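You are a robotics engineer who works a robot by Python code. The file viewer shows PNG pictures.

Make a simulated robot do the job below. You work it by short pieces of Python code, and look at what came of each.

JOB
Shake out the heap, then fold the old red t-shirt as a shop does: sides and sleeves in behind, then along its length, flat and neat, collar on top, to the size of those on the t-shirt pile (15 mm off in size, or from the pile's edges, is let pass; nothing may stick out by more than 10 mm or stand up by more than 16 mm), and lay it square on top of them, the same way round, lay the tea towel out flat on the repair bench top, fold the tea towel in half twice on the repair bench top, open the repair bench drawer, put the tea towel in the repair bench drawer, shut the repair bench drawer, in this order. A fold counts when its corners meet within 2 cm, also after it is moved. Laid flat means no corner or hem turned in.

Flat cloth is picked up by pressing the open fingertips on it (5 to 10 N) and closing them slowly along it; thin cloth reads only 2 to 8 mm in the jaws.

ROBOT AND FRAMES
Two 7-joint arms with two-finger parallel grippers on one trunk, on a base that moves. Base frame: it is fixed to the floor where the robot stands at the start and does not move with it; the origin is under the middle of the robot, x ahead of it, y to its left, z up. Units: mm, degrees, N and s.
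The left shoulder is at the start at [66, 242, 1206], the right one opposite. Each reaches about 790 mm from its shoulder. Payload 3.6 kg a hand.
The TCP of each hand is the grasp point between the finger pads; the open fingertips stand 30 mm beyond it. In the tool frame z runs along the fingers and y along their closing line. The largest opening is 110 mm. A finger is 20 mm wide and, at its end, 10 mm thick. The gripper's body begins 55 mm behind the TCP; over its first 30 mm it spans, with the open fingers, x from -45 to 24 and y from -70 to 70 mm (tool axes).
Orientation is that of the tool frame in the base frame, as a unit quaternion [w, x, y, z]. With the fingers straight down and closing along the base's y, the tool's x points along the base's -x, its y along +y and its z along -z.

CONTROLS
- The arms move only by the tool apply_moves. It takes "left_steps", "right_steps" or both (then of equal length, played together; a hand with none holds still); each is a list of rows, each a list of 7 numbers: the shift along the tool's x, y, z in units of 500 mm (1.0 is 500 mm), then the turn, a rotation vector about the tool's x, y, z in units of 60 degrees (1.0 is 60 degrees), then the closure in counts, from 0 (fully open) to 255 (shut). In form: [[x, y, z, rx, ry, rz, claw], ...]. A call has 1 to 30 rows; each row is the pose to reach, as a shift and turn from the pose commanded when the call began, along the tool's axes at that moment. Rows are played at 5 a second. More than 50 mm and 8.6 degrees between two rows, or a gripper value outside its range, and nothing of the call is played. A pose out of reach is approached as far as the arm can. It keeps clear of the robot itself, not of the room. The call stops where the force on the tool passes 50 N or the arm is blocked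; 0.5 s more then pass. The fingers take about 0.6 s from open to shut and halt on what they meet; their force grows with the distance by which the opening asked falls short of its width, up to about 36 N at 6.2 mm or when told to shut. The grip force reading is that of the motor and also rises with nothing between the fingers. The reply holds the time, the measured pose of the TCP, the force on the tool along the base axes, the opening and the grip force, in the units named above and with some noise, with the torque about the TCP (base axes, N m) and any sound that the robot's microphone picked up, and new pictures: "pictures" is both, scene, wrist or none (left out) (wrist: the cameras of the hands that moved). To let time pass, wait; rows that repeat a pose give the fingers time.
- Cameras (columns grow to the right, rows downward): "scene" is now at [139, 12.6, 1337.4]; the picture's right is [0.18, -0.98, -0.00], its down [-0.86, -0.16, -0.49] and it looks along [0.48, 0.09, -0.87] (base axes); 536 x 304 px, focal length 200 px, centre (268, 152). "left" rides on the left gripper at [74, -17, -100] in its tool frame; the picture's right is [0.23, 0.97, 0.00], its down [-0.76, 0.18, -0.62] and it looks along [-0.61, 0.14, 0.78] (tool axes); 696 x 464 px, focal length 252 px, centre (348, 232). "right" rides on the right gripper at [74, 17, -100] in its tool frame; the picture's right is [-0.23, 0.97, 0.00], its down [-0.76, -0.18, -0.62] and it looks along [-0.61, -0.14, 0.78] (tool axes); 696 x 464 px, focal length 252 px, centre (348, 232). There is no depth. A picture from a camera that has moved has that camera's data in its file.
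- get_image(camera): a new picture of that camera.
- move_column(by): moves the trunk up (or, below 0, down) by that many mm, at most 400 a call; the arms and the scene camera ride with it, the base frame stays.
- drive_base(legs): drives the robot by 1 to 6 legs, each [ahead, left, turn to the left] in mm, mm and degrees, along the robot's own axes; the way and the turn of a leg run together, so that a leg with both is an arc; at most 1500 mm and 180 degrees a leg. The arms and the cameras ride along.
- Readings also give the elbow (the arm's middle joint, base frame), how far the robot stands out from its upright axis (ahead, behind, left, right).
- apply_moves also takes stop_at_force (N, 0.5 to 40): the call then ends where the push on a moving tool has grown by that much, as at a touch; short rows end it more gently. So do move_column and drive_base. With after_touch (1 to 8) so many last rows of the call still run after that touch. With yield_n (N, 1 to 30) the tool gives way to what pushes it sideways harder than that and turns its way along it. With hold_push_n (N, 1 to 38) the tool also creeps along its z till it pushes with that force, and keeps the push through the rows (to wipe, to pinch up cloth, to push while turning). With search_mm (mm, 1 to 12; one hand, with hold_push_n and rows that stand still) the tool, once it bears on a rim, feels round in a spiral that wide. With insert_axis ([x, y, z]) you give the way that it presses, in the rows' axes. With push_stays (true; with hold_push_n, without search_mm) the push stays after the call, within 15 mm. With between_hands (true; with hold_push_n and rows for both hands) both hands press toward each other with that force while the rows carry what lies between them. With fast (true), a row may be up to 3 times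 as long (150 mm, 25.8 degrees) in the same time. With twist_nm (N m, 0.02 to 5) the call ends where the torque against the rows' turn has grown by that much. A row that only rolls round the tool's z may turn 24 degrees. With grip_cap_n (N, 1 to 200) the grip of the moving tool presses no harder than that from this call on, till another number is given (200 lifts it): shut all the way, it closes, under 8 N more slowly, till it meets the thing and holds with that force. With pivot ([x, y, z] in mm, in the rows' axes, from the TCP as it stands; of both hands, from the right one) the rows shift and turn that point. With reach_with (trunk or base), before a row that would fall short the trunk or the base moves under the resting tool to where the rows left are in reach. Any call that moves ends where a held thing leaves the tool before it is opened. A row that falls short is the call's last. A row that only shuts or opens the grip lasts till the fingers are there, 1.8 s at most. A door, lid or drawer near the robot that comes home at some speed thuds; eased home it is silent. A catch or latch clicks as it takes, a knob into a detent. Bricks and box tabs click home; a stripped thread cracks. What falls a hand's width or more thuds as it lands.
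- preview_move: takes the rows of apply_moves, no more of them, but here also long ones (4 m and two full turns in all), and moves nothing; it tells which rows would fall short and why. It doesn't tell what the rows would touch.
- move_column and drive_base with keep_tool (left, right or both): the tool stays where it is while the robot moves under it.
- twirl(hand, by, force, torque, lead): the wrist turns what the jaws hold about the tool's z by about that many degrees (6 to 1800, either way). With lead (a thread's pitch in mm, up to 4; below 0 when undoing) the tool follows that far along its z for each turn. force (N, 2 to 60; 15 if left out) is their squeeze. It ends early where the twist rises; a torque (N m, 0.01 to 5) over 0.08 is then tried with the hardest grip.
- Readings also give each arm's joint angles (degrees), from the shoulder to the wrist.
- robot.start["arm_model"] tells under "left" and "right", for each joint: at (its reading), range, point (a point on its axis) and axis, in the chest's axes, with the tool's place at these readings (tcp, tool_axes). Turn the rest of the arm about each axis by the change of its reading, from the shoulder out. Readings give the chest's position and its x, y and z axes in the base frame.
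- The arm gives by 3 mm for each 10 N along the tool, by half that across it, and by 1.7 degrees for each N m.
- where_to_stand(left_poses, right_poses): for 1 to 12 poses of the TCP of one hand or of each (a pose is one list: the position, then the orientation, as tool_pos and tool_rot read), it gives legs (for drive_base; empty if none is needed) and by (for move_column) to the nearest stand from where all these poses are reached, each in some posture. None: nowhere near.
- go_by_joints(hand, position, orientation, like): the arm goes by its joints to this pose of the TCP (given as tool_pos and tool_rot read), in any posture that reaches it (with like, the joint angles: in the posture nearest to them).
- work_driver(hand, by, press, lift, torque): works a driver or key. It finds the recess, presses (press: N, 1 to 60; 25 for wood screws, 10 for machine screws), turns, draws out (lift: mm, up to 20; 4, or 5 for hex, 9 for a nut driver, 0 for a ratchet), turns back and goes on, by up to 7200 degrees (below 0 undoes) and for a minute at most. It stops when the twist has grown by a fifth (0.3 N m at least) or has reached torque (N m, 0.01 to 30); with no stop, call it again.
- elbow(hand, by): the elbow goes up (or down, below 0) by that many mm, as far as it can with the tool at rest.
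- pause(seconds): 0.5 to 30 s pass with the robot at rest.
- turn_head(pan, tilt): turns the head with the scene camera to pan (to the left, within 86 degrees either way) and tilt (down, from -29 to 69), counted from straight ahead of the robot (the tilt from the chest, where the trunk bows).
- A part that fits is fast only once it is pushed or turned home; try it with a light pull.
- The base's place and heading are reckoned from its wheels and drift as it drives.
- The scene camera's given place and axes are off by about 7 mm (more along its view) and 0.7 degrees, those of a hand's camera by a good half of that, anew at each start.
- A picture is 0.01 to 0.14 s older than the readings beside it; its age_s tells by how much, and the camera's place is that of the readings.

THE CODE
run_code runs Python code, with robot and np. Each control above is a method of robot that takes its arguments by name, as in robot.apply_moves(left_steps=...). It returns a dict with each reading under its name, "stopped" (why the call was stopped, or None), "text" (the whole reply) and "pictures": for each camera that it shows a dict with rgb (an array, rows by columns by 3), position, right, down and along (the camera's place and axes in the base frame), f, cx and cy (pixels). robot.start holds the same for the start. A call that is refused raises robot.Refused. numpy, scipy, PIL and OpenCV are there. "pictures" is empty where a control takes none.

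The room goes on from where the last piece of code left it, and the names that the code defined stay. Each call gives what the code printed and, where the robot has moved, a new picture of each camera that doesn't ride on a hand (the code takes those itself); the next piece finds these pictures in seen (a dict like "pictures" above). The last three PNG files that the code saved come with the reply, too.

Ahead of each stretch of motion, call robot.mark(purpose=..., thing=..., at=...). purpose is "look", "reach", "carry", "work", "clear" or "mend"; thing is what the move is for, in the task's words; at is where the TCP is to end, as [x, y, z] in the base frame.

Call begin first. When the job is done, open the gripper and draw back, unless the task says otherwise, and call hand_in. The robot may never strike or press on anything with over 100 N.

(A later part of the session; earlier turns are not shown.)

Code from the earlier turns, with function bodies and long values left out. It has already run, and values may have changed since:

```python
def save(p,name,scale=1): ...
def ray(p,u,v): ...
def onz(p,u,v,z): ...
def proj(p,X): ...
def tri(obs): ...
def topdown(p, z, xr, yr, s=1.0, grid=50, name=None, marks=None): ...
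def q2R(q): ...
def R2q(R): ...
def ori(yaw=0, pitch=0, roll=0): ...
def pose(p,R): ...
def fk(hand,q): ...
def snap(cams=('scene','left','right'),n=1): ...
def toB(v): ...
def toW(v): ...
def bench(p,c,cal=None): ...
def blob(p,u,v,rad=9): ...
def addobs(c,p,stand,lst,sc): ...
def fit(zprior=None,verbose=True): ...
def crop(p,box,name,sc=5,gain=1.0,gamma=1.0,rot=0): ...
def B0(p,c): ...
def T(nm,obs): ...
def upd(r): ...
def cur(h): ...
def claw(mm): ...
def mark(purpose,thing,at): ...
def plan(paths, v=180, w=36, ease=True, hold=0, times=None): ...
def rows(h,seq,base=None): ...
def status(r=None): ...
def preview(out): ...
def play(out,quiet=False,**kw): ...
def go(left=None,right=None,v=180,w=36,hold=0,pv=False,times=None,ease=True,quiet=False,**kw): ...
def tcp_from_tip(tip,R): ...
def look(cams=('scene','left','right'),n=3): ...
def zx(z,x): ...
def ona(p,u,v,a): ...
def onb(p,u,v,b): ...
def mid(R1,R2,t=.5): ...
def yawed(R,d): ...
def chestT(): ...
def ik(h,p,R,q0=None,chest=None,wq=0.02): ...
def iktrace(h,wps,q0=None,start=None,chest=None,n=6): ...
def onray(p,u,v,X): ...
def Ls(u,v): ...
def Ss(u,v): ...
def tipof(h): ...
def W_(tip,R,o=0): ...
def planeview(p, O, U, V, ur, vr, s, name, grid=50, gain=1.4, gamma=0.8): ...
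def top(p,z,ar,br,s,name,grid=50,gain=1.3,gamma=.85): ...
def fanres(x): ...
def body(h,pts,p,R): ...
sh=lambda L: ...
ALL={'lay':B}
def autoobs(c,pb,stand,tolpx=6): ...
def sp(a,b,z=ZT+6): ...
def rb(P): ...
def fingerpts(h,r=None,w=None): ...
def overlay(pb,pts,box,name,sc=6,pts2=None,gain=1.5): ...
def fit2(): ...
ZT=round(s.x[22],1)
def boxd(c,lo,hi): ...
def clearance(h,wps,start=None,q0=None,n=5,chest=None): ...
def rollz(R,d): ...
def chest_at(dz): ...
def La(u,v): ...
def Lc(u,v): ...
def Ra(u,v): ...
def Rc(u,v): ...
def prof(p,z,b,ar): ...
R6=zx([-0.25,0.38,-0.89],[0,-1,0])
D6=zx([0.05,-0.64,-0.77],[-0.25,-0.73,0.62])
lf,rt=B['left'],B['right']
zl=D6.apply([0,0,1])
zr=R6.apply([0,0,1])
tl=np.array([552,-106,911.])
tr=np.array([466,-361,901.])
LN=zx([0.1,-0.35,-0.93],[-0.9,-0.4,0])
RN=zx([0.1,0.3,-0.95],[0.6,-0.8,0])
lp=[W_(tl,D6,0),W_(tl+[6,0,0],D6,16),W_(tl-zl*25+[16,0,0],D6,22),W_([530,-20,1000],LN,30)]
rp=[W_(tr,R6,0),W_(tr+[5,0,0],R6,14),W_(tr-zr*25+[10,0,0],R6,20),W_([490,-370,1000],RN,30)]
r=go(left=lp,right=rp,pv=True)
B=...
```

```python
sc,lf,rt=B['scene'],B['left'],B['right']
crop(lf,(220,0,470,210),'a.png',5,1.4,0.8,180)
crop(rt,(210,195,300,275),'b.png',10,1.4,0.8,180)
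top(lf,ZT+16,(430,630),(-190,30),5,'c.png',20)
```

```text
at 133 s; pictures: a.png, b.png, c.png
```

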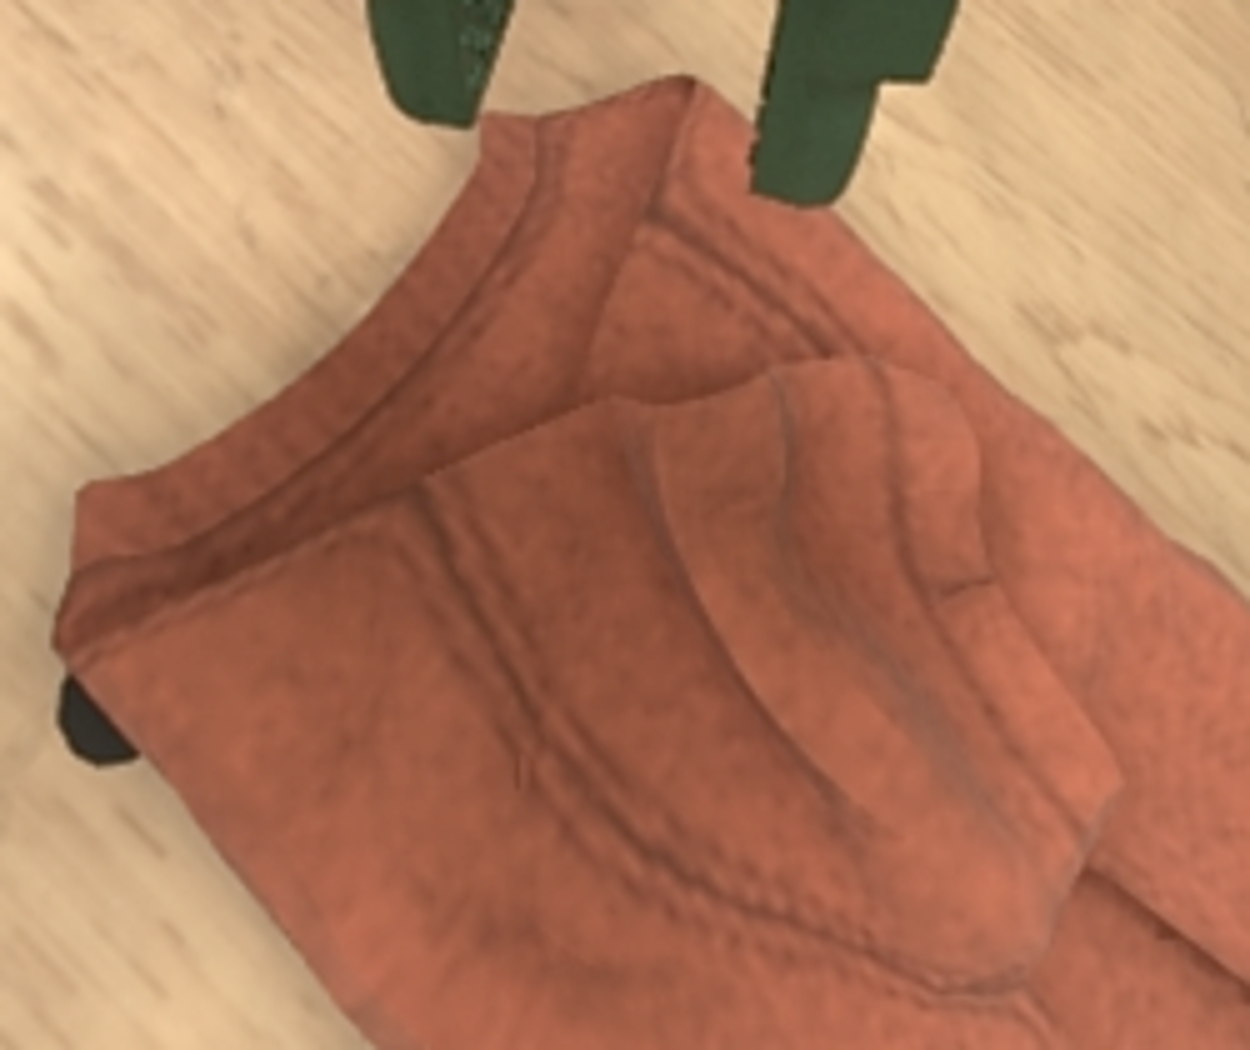

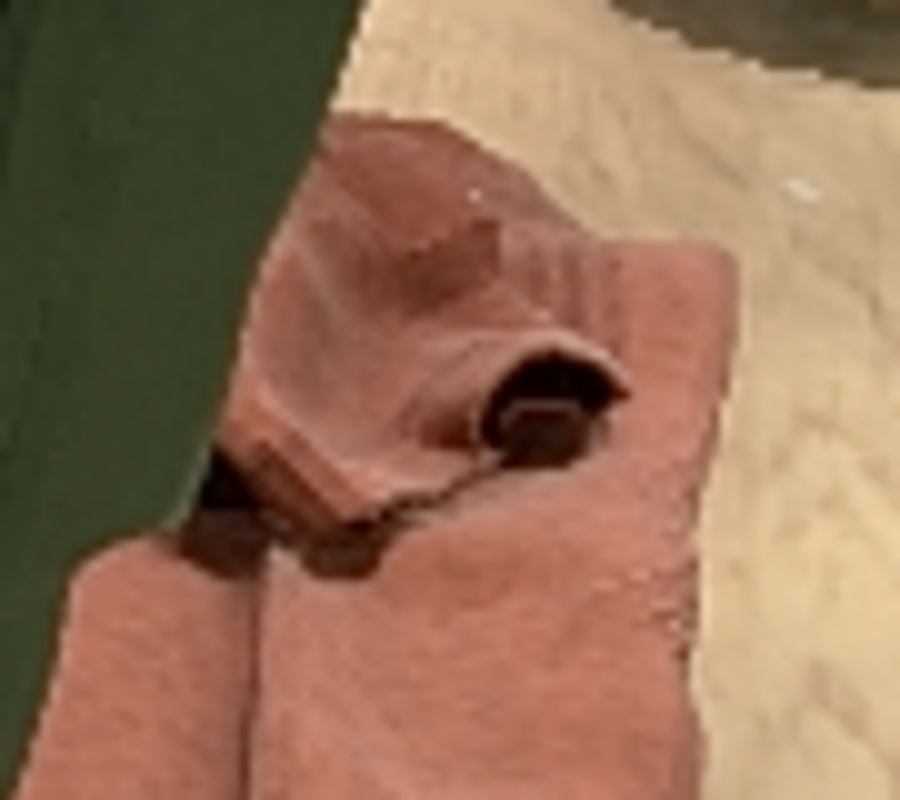

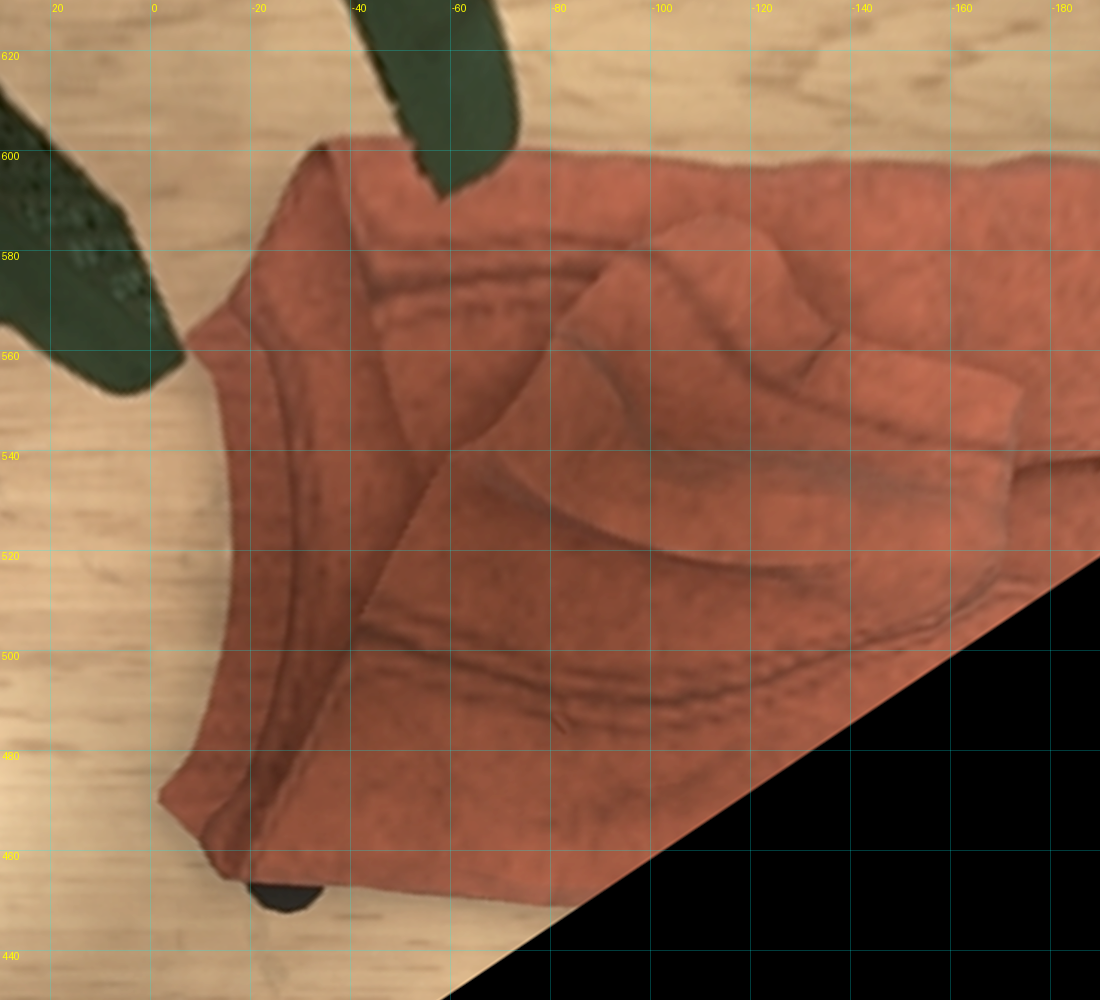

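```python
LS=zx([0.05,-0.12,-0.99],[-0.92,-0.39,0])
lp=[W_([538,-92,935],LS,6)]
r=go(left=lp+[W_([560,-104,897],LS,6)],pv=True)
if 'every row is in reach' in r['text']:
    mark("work","old red t-shirt",tcp_from_tip([562,-106,898],LS))
    go(left=lp,v=130,quiet=True)
    go(left=[W_([541,-95,898],LS,6)],v=40,stop_at_force=3)
    t=tipof('left'); print(t)
    go(left=[W_(t+[20,-9,0],LS,6),W_(t+[24,-10,25],LS,10),W_([505,-25,975],LS,30)],times=[1.0,0.4,0.9],ease=False,hold=1)
    B=look(('scene','left','right'),3); ALL['n8']=B
    top(B['left'],ZT+16,(430,630),(-190,30),5,'a.png',20)
    crop(B['right'],(210,195,300,275),'b.png',10,1.4,0.8,180)
```

```text
rows 5
PREVIEW every row is in reach
left [540.1 -92.  927.1] z [ 0.05 -0.12 -0.99] x [-0.92 -0.39  0.  ] F [-0.2  0.2  0.9] w 5.5 g 0.1 elb [ 308.  115. 1137.] q [ 79.  14. -78.  60. 104. -97.  97.]
right [ 485.9 -378.7 1028.5] z [ 0.1   0.3  -0.95] x [ 0.63 -0.76 -0.17] F [-0.3  0.4 -0.3] w 30.5 g 0.0 elb [ 245. -618. 1176.] q [  82.   46.  -72.   93. -121.   97.   67.]
stopped: None clock 136.8 chest [  -8. -172. 1228.] []
[541.55905925 -95.53815059 897.3461009 ]
left [ 503.1  -21.4 1004.5] z [ 0.05 -0.12 -0.99] x [-0.92 -0.39 -0.  ] F [-0.3  0.2  0.3] w 29.5 g 0.0 elb [ 288.  206. 1176.] q [  85.   31.  -78.   84.  115. -106.  108.]
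right [ 485.9 -378.8 1028.5] z [ 0.1   0.3  -0.95] x [ 0.63 -0.76 -0.17] F [ 0.1  0.5 -0.2] w 30.5 g 0.1 elb [ 245. -618. 1176.] q [  82.   46.  -72.   93. -121.   97.   67.]
stopped: None clock 140.0 chest [  -8. -172. 1228.] []
at 140 s; pictures: scene, a.png, b.png
```

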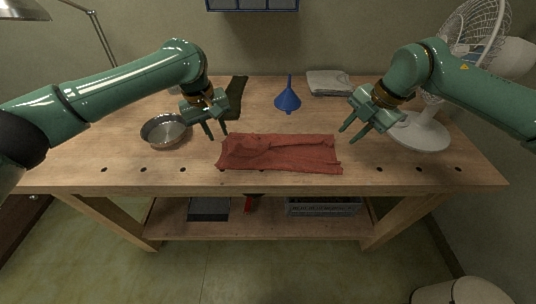

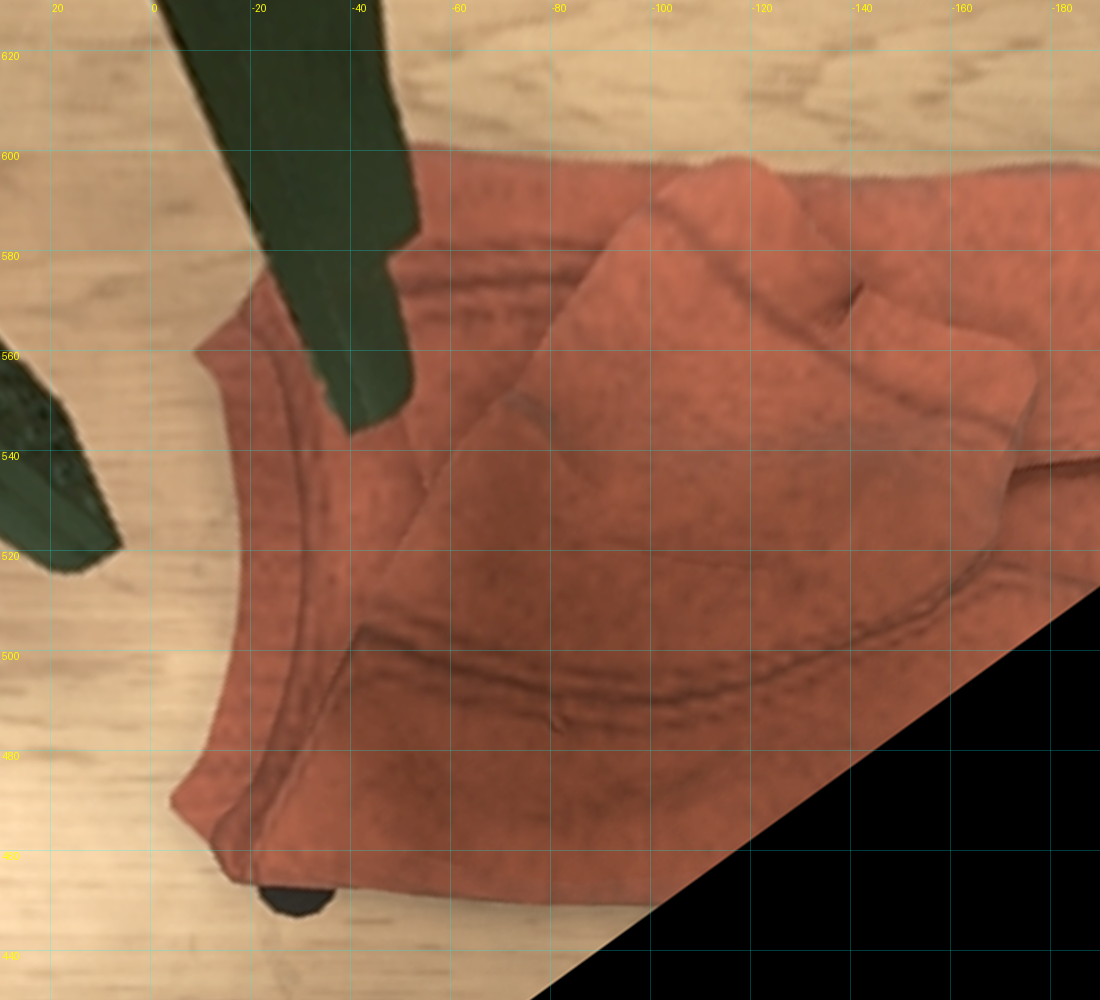

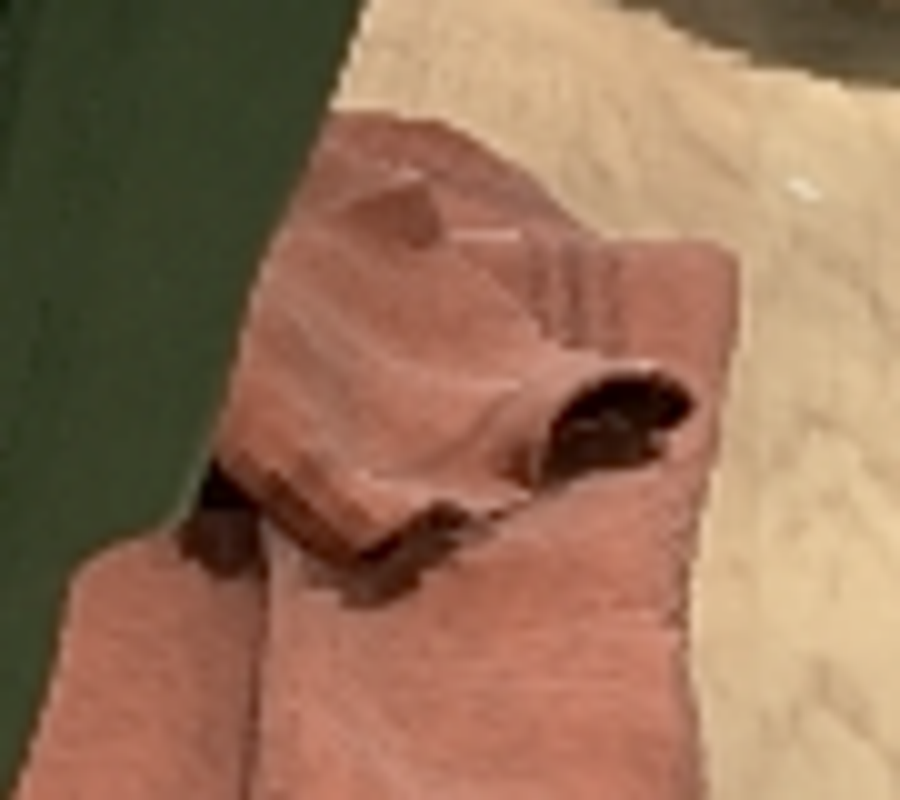

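```python
mark("reach","old red t-shirt",cur('right')[0]+[170,60,0])
upd(robot.drive_base(legs=[[165,55,0]],keep_tool='left')); status()
LG=zx([0.14,-0.22,-0.97],[-1,0,0]); RG=zx([0.03,-0.2,-0.98],[1,0,0])
lp=[W_([470,-18,950],LG,38),W_([465,-17,915],LG,38)]
rp=[W_([615,-140,975],mid(cur('right')[1],RG),32),W_([594,-34,920],RG,32)]
LM=zx([0.14,0,-0.99],[-1,0,0]); RM=zx([0.0,0.1,-0.99],[1,0,0]); LE=zx([0.14,0.0,-0.99],[-1,0,0]); RE=zx([0,0.25,-0.97],[1,0,0])
lf_=[W_([465,-17,886],LG),W_([465,-60,940],LG),W_([463,-200,975],LM),W_([460,-345,910],LE)]
rf_=[W_([594,-34,886],RG),W_([594,-75,940],RG),W_([592,-200,975],RM),W_([589,-330,910],RE)]
clearance('left',lp+lf_);clearance('right',rp+rf_)
r=go(left=lp+lf_,right=rp+rf_,pv=True)
```

```text
left [ 501.7  -20.7 1004.9] z [ 0.05 -0.12 -0.99] x [-0.92 -0.4  -0.  ] F [-0.   0.5  0.3] w 29.5 g 0.1 elb [ 440.  286. 1183.] q [  87.   36.  -86.  122.  112. -104.  141.]
right [ 649.7 -322.2 1028.2] z [ 0.1   0.3  -0.95] x [ 0.63 -0.76 -0.17] F [-0.1  0.6 -0.4] w 30.5 g 0.1 elb [ 408. -562. 1176.] q [  82.   46.  -72.   93. -121.   97.   67.]
stopped: None clock 144.0 chest [ 156. -116. 1228.] []
left [466. -11. 979.] q [ 77.  43. -83. 134.  97. -99. 121.] err 0.0 elb [ 409.  317. 1145.] fan/funnel/bench/other [510. 297. 127. 110.]
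left [461. -10. 944.] q [ 71.  43. -85. 133.  89. -96. 119.] err 0.0 elb [ 399.  318. 1122.] fan/funnel/bench/other [529. 308.  92.  83.]
left [461. -10. 915.] q [ 67.  43. -86. 131.  83. -94. 116.] err 0.0 elb [ 390.  317. 1104.] fan/funnel/bench/other [535. 297.  63.  64.]
left [461. -53. 969.] q [  76.   34.  -86.  131.   95. -101.  127.] err 0.0 elb [ 433.  277. 1133.] fan/funnel/bench/other [488. 296.  74.  76.]
left [ 459. -200. 1005.] q [  91.   -2.  -92.  104.  113. -112.  143.] err 0.0 elb [ 484.   85. 1198.] fan/funnel/bench/other [324. 258. 128. 157.]
left [ 456. -345.  940.] q [  75.  -23.  -90.   73.   94. -106.  129.] err 22.5 elb [ 432.  -22. 1126.] fan/funnel/bench/other [193. 248. 104. 208.]
right [ 615. -142. 1005.] q [  90.   15.  -87.   85. -129.  106.   61.] err 0.0 elb [ 483. -412. 1194.] fan/funnel/bench/other [ 64. 113. 168. 162.]
right [593. -28. 949.] q [  91.  -15. -101.   55. -129.  108.   37.] err 0.0 elb [ 467. -248. 1191.] fan/funnel/bench/other [169. 129. 102.  89.]
right [593. -28. 915.] q [  86.  -16. -102.   52. -131.  105.   37.] err 0.0 elb [ 462. -242. 1169.] fan/funnel/bench/other [300. 200.  68.  69.]
right [593. -69. 969.] q [  94.   -6. -100.   68. -129.  110.   39.] err 0.0 elb [ 483. -296. 1207.] fan/funnel/bench/other [255. 193.  78.  82.]
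right [ 592. -203. 1005.] q [  91.   29.  -89.   98. -124.  101.   38.] err 0.0 elb [ 463. -481. 1201.] fan/funnel/bench/other [ 86. 121. 133. 164.]
right [ 589. -337.  939.] q [  79.   52.  -86.  101. -117.   85.   23.] err 0.0 elb [ 384. -584. 1165.] fan/funnel/bench/other [ 62. 112.  88. 177.]
rows 21
PREVIEW left hand would fall short: row 20, 21 (row 20: joint 2 at its end (1 is at the shoulder); short by 17.0 mm and 0.0 degrees; no clear posture reaches the last pose from here; it does with the base -71.0 mm ahead and -71.0 to the left; it does with the tool turned by [-15.0, -2.0, -2.0] degrees about the base axes; with reach_with the robot looks for a place from which the rows are in reach)
at 144 s; pictures: scene
```

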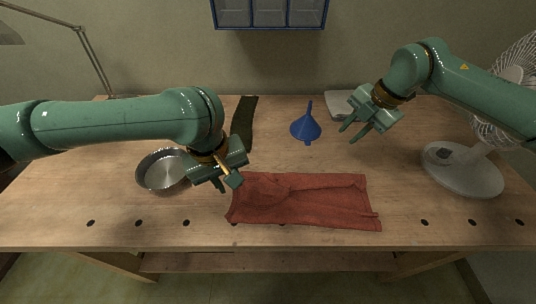

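```python
r=go(left=lp,right=rp,pv=True)
if 'every row is in reach' in r['text']:
    mark("reach","old red t-shirt",lp[-1][0])
    go(left=lp,right=rp,v=150,hold=1)
    B=look(('scene','left','right'),3); ALL['g0']=B
    top(B['left'],ZT+5,(420,540),(-80,40),7,'a.png',10)
    top(B['right'],ZT+5,(530,650),(-90,30),7,'b.png',10)
    top(B['scene'],ZT+8,(400,680),(-450,60),2.6,'c.png')
    print(tipof('left'),tipof('right'))
```

```text
rows 10
PREVIEW every row is in reach
left [460.  -10.4 943.6] z [ 0.14 -0.22 -0.97] x [-0.99 -0.03 -0.14] F [-0.3  0.   0.5] w 37.5 g 0.1 elb [ 399.  318. 1123.] q [ 71.  43. -86. 133.  89. -96. 119.]
right [592.7 -28.  950.2] z [ 0.03 -0.2  -0.98] x [1.   0.01 0.03] F [ 0.4 -0.6 -0.2] w 30.5 g 0.0 elb [ 468. -248. 1193.] q [  91.  -15. -102.   55. -128.  108.   37.]
stopped: None clock 147.0 chest [ 156. -116. 1229.] []
[464.24161888 -16.93184607 914.62611519] [593.65044309 -33.98286226 920.81659254]
at 147 s; pictures: scene, a.png, b.png, c.png
```

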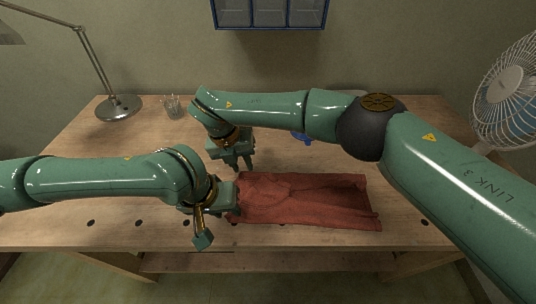

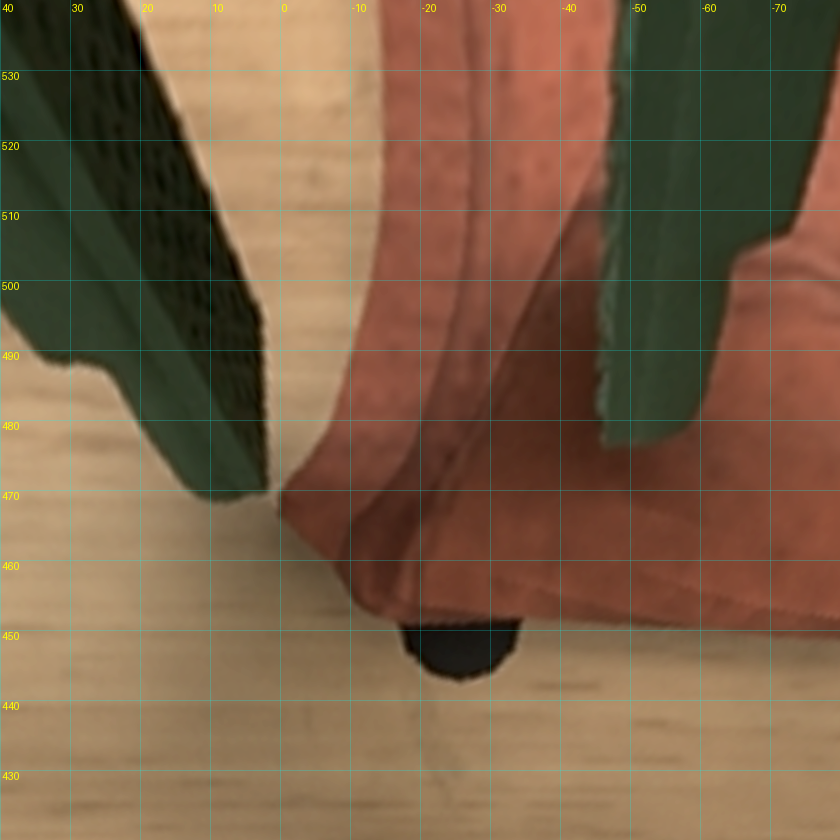

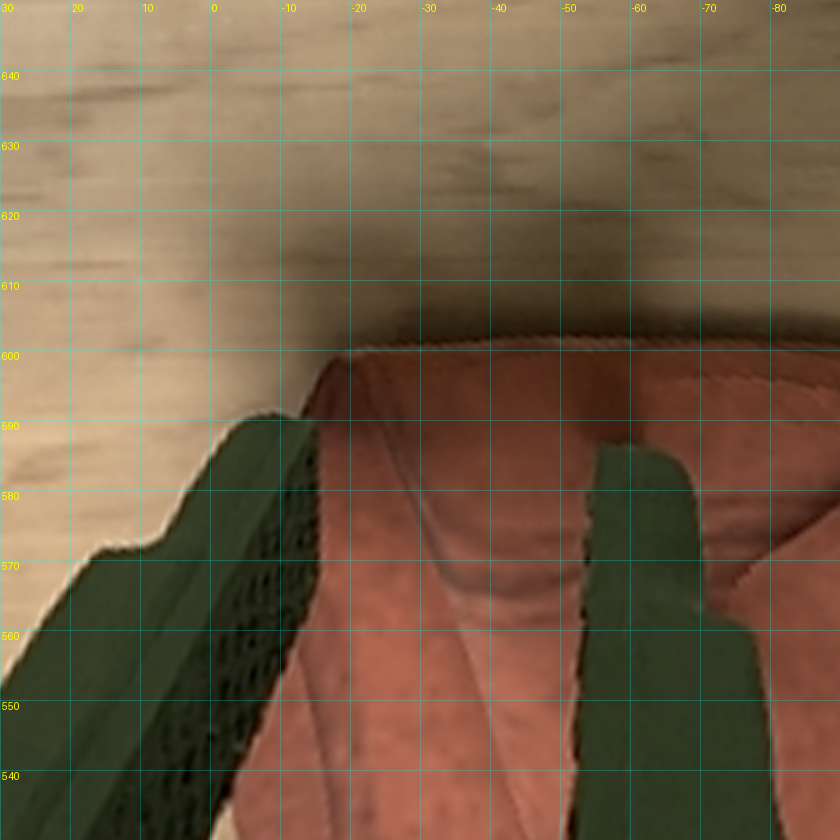

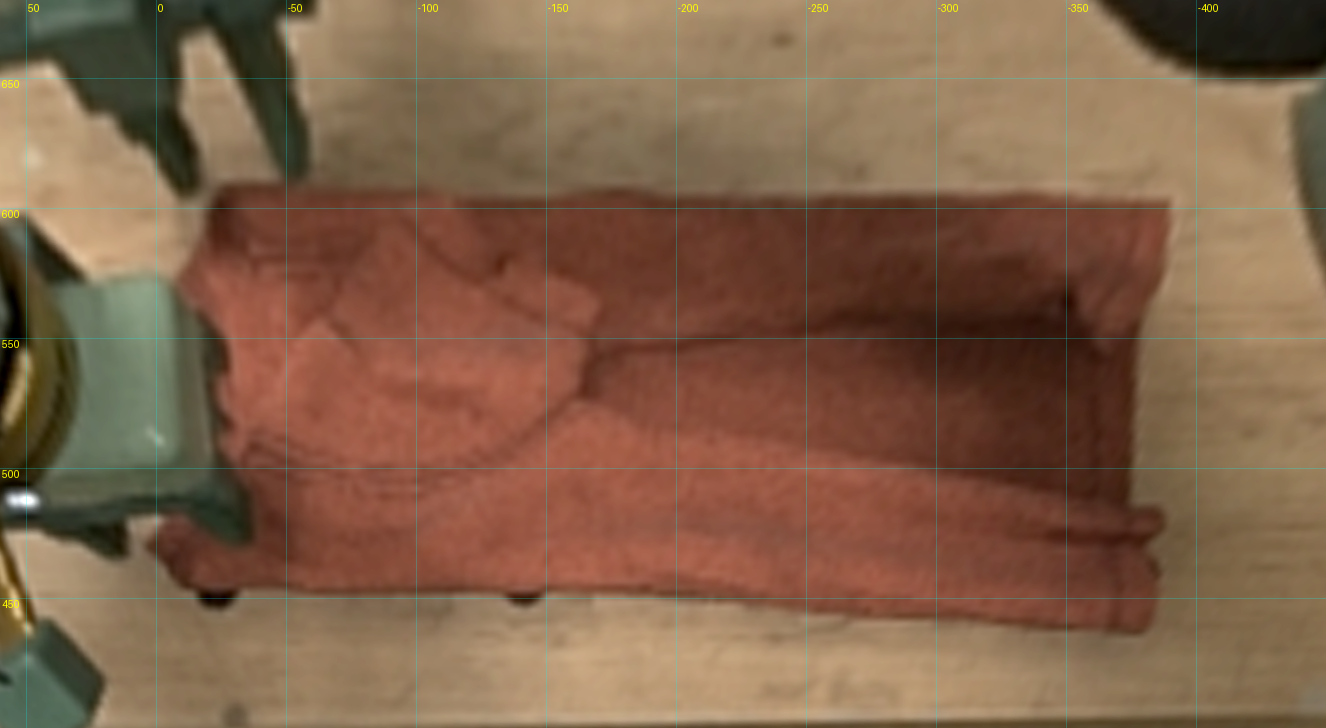

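```python
LG=zx([0.1,-0.13,-0.99],[-1,0,0]); RG=zx([0.02,-0.12,-0.99],[1,0,0])
lp=[W_([464,-15,893],LG,38)]; rp=[W_([589,-23,893],RG,36)]
r=go(left=lp,right=rp,pv=True)
if 'every row is in reach' in r['text']:
    mark("reach","old red t-shirt",lp[-1][0])
    go(left=lp,right=rp,v=45,quiet=True); status()
    out={}
    for h,o in(('left',38),('right',36)):
        p,R=cur(h); out[h]=[(p,R,claw(o))]*5+[(p,R,claw(o*(1-k/9))) for k in range(1,10)]+[(p,R,255)]*2
    r=play(out,hold_push_n=6); print(r['text'][-400:])
    B=look(('scene','left','right'),2); ALL['g1']=B
    crop(B['left'],(220,60,480,290),'a.png',4,1.5,0.8,180)
    crop(B['right'],(220,60,480,290),'b.png',4,1.5,0.8,180)
    print(tipof('left'),tipof('right'))
```

```text
rows 1
PREVIEW every row is in reach
left [461.3 -11.5 923.4] z [ 0.1  -0.13 -0.99] x [-1.   -0.01 -0.1 ] F [0.  0.2 0.5] w 37.5 g 0.0 elb [ 410.  301. 1119.] q [  72.   39.  -89.  129.   92. -100.  120.]
right [588.3 -18.7 922.4] z [ 0.02 -0.12 -0.99] x [1.   0.   0.02] F [ 0.2 -0.3 -0.1] w 36.5 g 0.1 elb [ 465. -252. 1171.] q [  87.  -14. -100.   55. -129.  102.   40.]
stopped: None clock 148.4 chest [ 156. -116. 1229.] []
left [461.8 -13.6 913.9] z [ 0.1  -0.13 -0.99] x [-1.   -0.01 -0.1 ] F [-0.2  0.5  2.5] w 11.1 g 1.3 elb [ 410.  298. 1113.] q [ 71.  39. -89. 128.  90. -99. 120.]
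right [587.9 -20.2 918.8] z [ 0.02 -0.12 -0.99] x [1.   0.   0.02] F [-0.2  0.   2.6] w 10.5 g 1.3 elb [ 466. -254. 1169.] q [  86.  -14. -100.   56. -129.  102.   40.]
stopped: stopped in row 11 (right hand): the held thing left the tool; the commanded pose is now the measured one clock 152.2 chest [ 155. -116. 1229.] []
-210.0]
trunk travel left (down, up): [-342.0, 421.0]
robot x, y, heading: [131.8, -98.9, 7.6]
stands out: [570.0, 280.0, 480.0, 310.0]
chest position: [169.0, -95.0, 1228.6]
chest axes: [[0.9847, 0.1331, -0.1126], [-0.1339, 0.991, -0.0001], [0.1115, 0.0151, 0.9936]]
head pan, tilt: [0.0, 50.0]
stopped in row 11 (right hand): the held thing left the tool; the commanded pose is now the measured one
[464.71265679 -17.48695095 884.29939967] [588.42863224 -23.9040403  889.03336943]
at 152 s; pictures: scene, a.png, b.png
```

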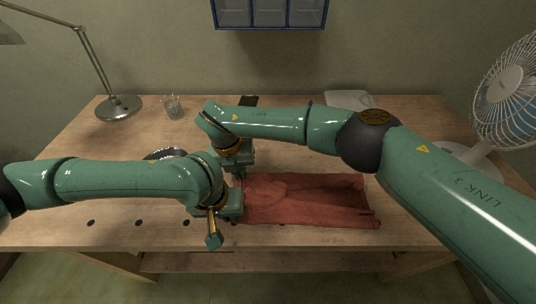

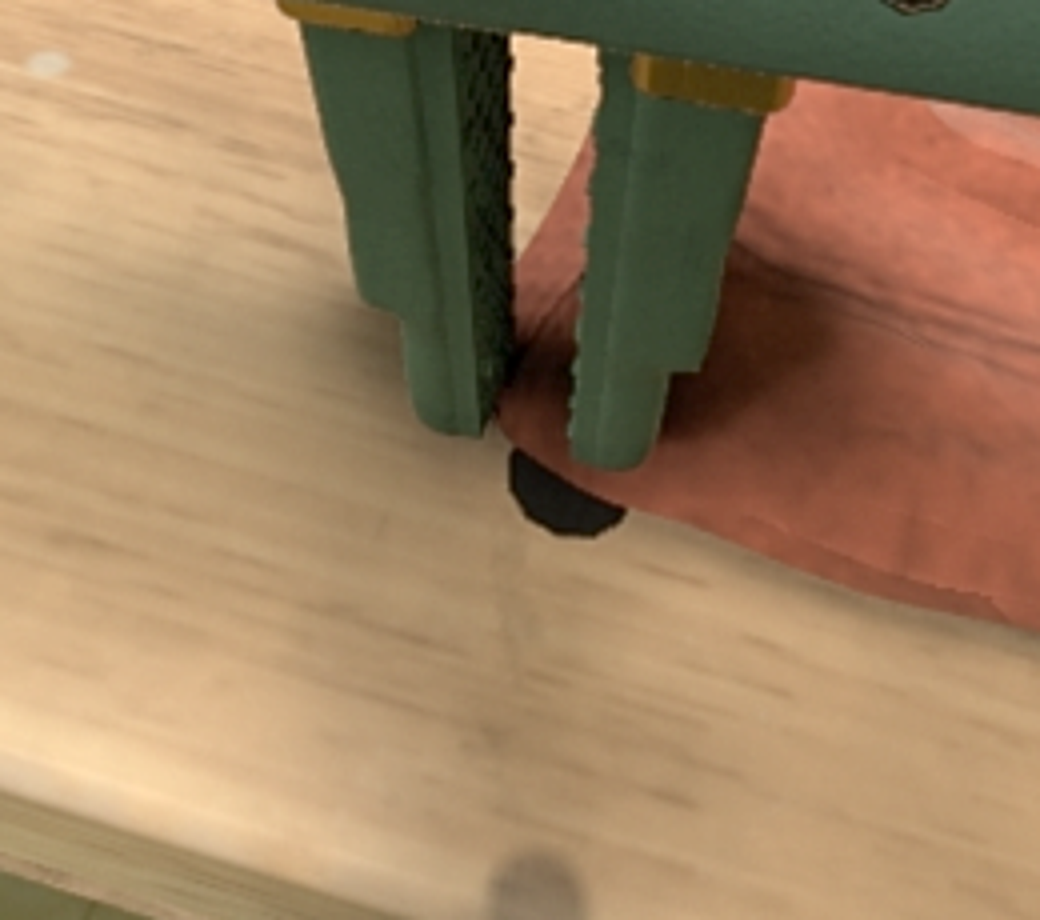

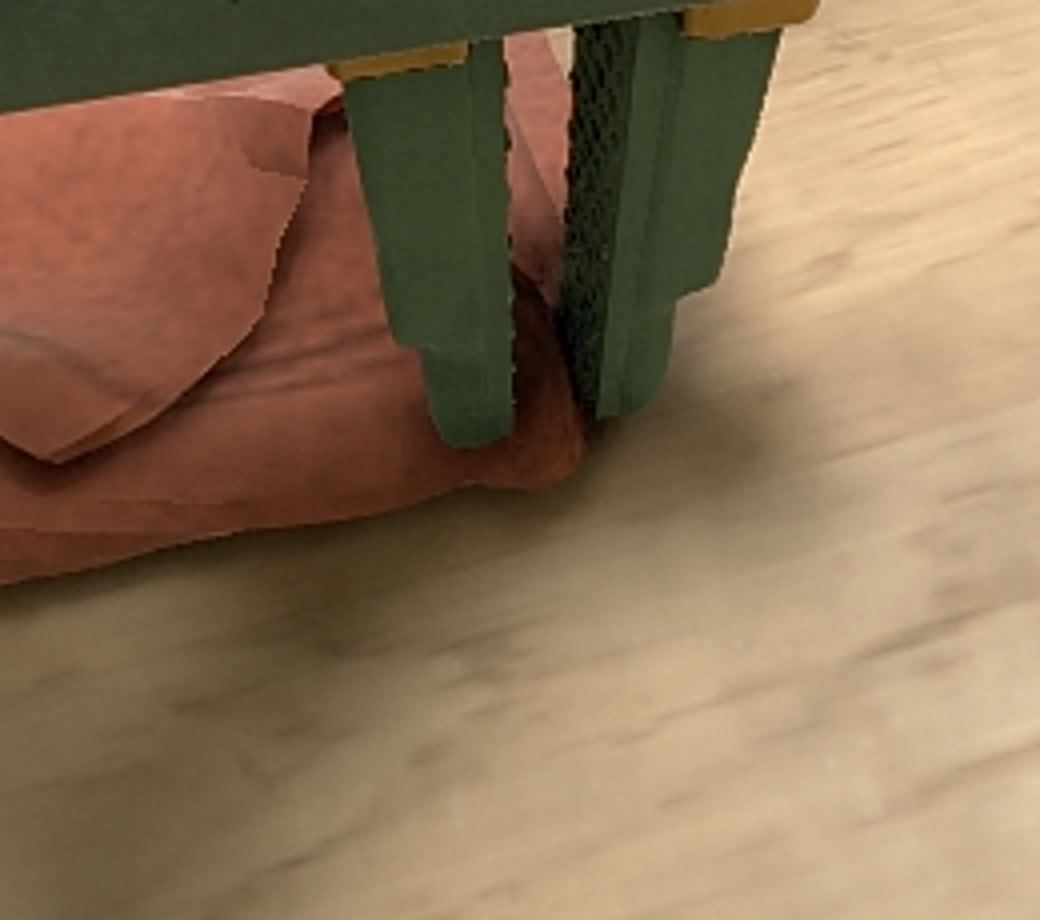

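```python
out={}
for h in('left','right'):
    p,R=cur(h); out[h]=[(p+[0,0,-1],R,255)]*4
r=play(out)
mark("work","old red t-shirt",cur('left')[0]+[0,-12,30])
go(left=[W_(tipof('left')+[0,-12,32],LG,0)],right=[W_(tipof('right')+[0,-12,32],RG,0)],v=45,hold=1)
B=look(('scene','left','right'),2); ALL['g2']=B
crop(B['left'],(180,20,520,290),'a.png',3.5,1.5,0.8,180)
crop(B['right'],(180,20,520,290),'b.png',3.5,1.5,0.8,180)
top(B['scene'],ZT+8,(400,680),(-450,60),2.6,'c.png')
```

```text
left [461.8 -13.9 914.3] z [ 0.1  -0.13 -0.99] x [-1.   -0.01 -0.1 ] F [-0.3 -0.2  5.2] w 2.5 g 35.5 elb [ 410.  298. 1113.] q [ 71.  39. -89. 128.  90. -99. 120.]
right [588.  -20.4 918.8] z [ 0.02 -0.12 -0.99] x [ 1.   -0.    0.02] F [ 0.  -0.6  5.9] w 3.1 g 35.6 elb [ 465. -253. 1169.] q [  86.  -14. -100.   56. -129.  102.   40.]
stopped: None clock 153.1 chest [ 155. -117. 1229.] []
left [462.1 -24.9 944.2] z [ 0.1  -0.13 -0.99] x [-1.   -0.01 -0.1 ] F [0.1 0.4 0.1] w 2.4 g 36.2 elb [ 424.  288. 1132.] q [  76.   36.  -89.  129.   96. -102.  124.]
right [588.9 -31.6 948.6] z [ 0.02 -0.12 -0.99] x [1.   0.   0.02] F [-0.  -0.2 -0.4] w 3.1 g 36.6 elb [ 475. -271. 1189.] q [  90.  -11.  -99.   62. -128.  104.   41.]
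stopped: None clock 154.4 chest [ 156. -116. 1229.] []
at 154 s; pictures: scene, a.png, b.png, c.png
```

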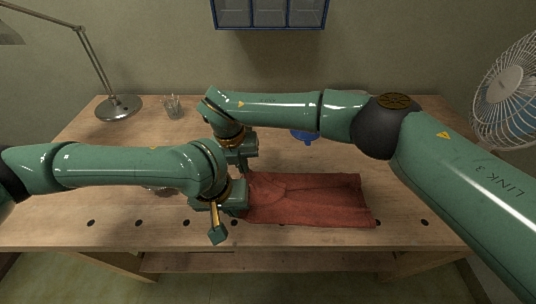

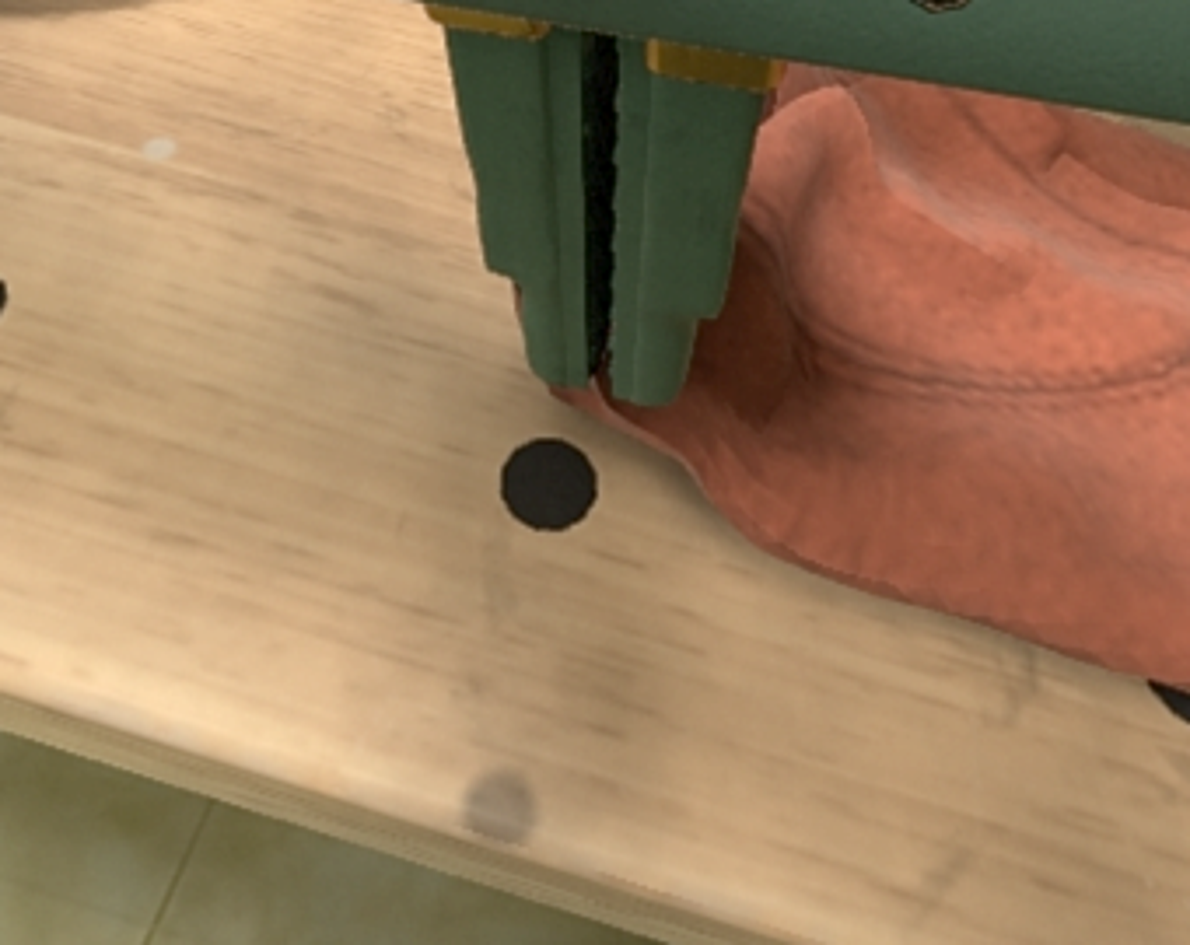

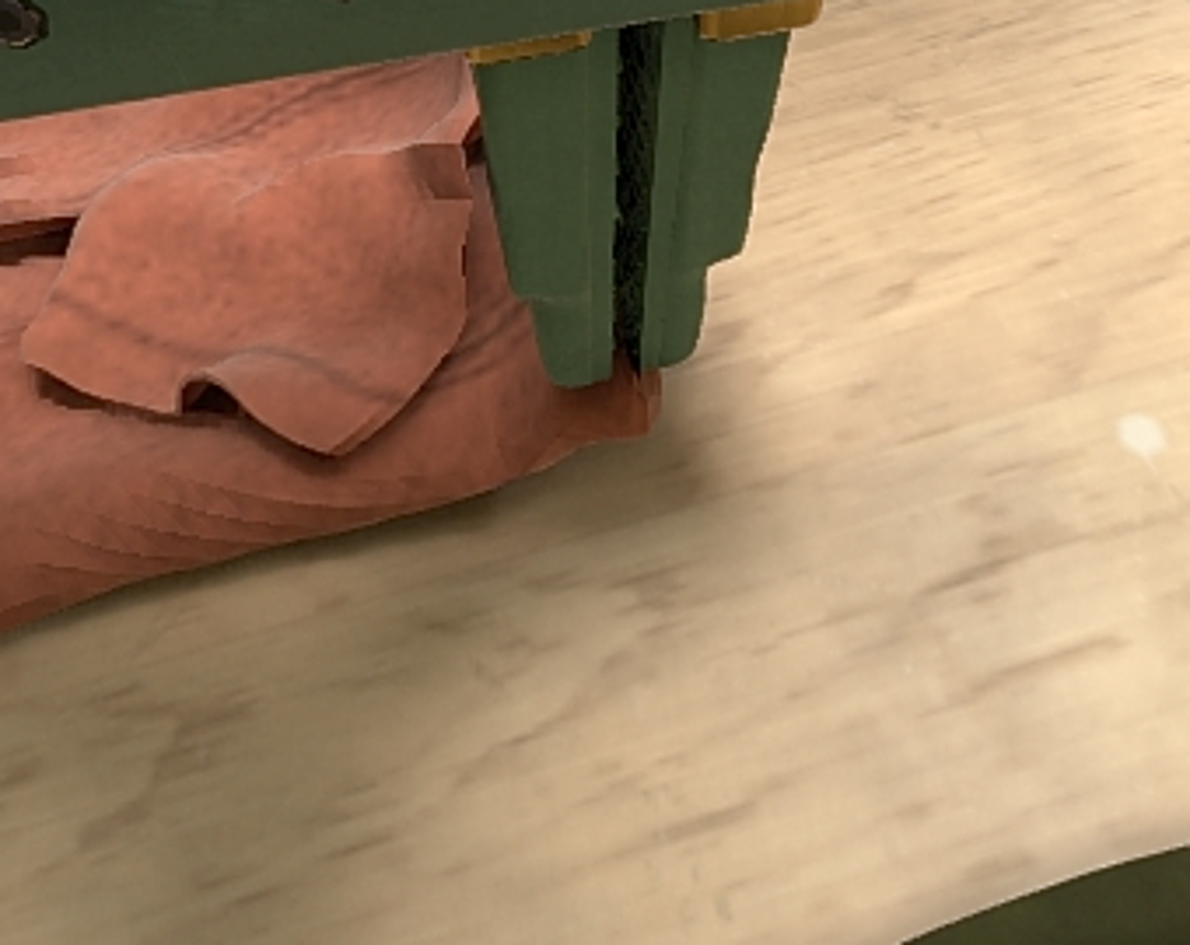

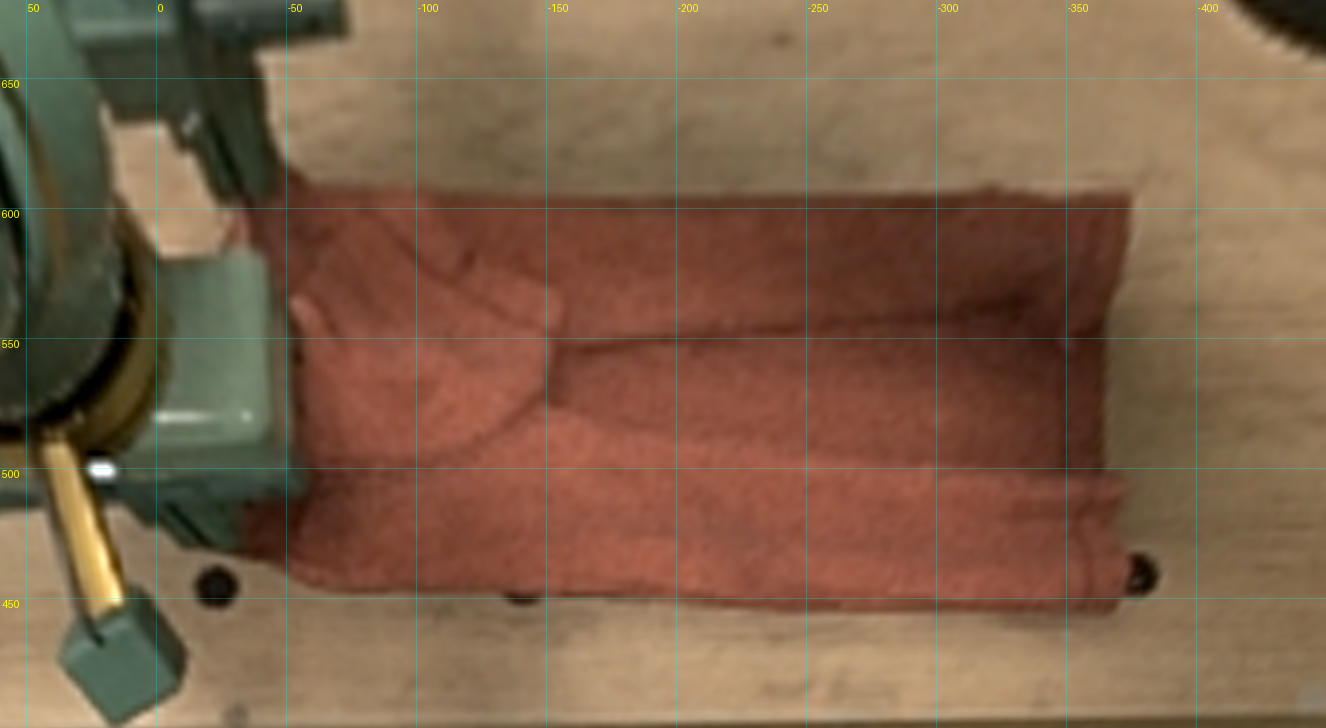

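```python
LM=zx([0.12,-0.05,-0.99],[-1,0,0]); RM=zx([0.02,0.0,-1],[1,0,0])
lp=[W_([464,-62,950],LG),W_([463,-120,980],LM)]; rp=[W_([590,-66,953],RG),W_([590,-120,983],RM)]
d=np.array([0,-105,0.])
LE=zx([0.12,0.08,-0.99],[-1,0,0]); RE=zx([0.02,0.2,-0.98],[1,0,0])
lp2=[W_([463,-285,952],LE),W_([463,-340,918],LE)]; rp2=[W_([590,-277,955],RE),W_([590,-325,920],RE)]
r=go(left=lp+sh(lp2),right=rp+sh(rp2),pv=True)
c,M=chestT(); clearance('right',rp2,start=(rp[-1][0]+d,RM),chest=(c+d,M))
if 'every row is in reach' in r['text']:
    mark("work","old red t-shirt",lp2[-1][0])
    go(left=lp,right=rp,v=90,quiet=True)
    upd(robot.drive_base(legs=[[0,-105,0]])); status()
    B=look(('scene','left','right'),1); ALL['g3']=B
    crop(B['left'],(100,0,600,290),'a.png',2.5,1.5,0.8,180)
    crop(B['right'],(100,0,600,290),'b.png',2.5,1.5,0.8,180)
```

```text
rows 7
PREVIEW every row is in reach
right [ 589. -283.  984.] q [  86.   28.  -87.   98. -124.   94.   42.] err 0.0 elb [ 461. -582. 1177.] fan/funnel/bench/other [ 14. 126. 137. 175.]
right [ 589. -331.  949.] q [  82.   35.  -88.  100. -125.   89.   38.] err 0.0 elb [ 440. -618. 1162.] fan/funnel/bench/other [ 14. 131. 102. 197.]
left [ 459.3 -224.1 1009.3] z [ 0.12 -0.05 -0.99] x [-0.99 -0.   -0.12] F [-0.   0.4  0.3] w 2.4 g 35.7 elb [ 482.   71. 1195.] q [  91.   14.  -90.  120.  112. -110.  140.]
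right [ 588.7 -226.1 1012.9] z [ 0.02  0.   -1.  ] x [ 1.   -0.    0.02] F [-0.2  0.3 -0.3] w 3.1 g 35.5 elb [ 486. -500. 1220.] q [  96.   12.  -93.   88. -125.  104.   44.]
stopped: None clock 158.1 chest [ 155. -221. 1228.] []
at 158 s; pictures: scene, a.png, b.png
```

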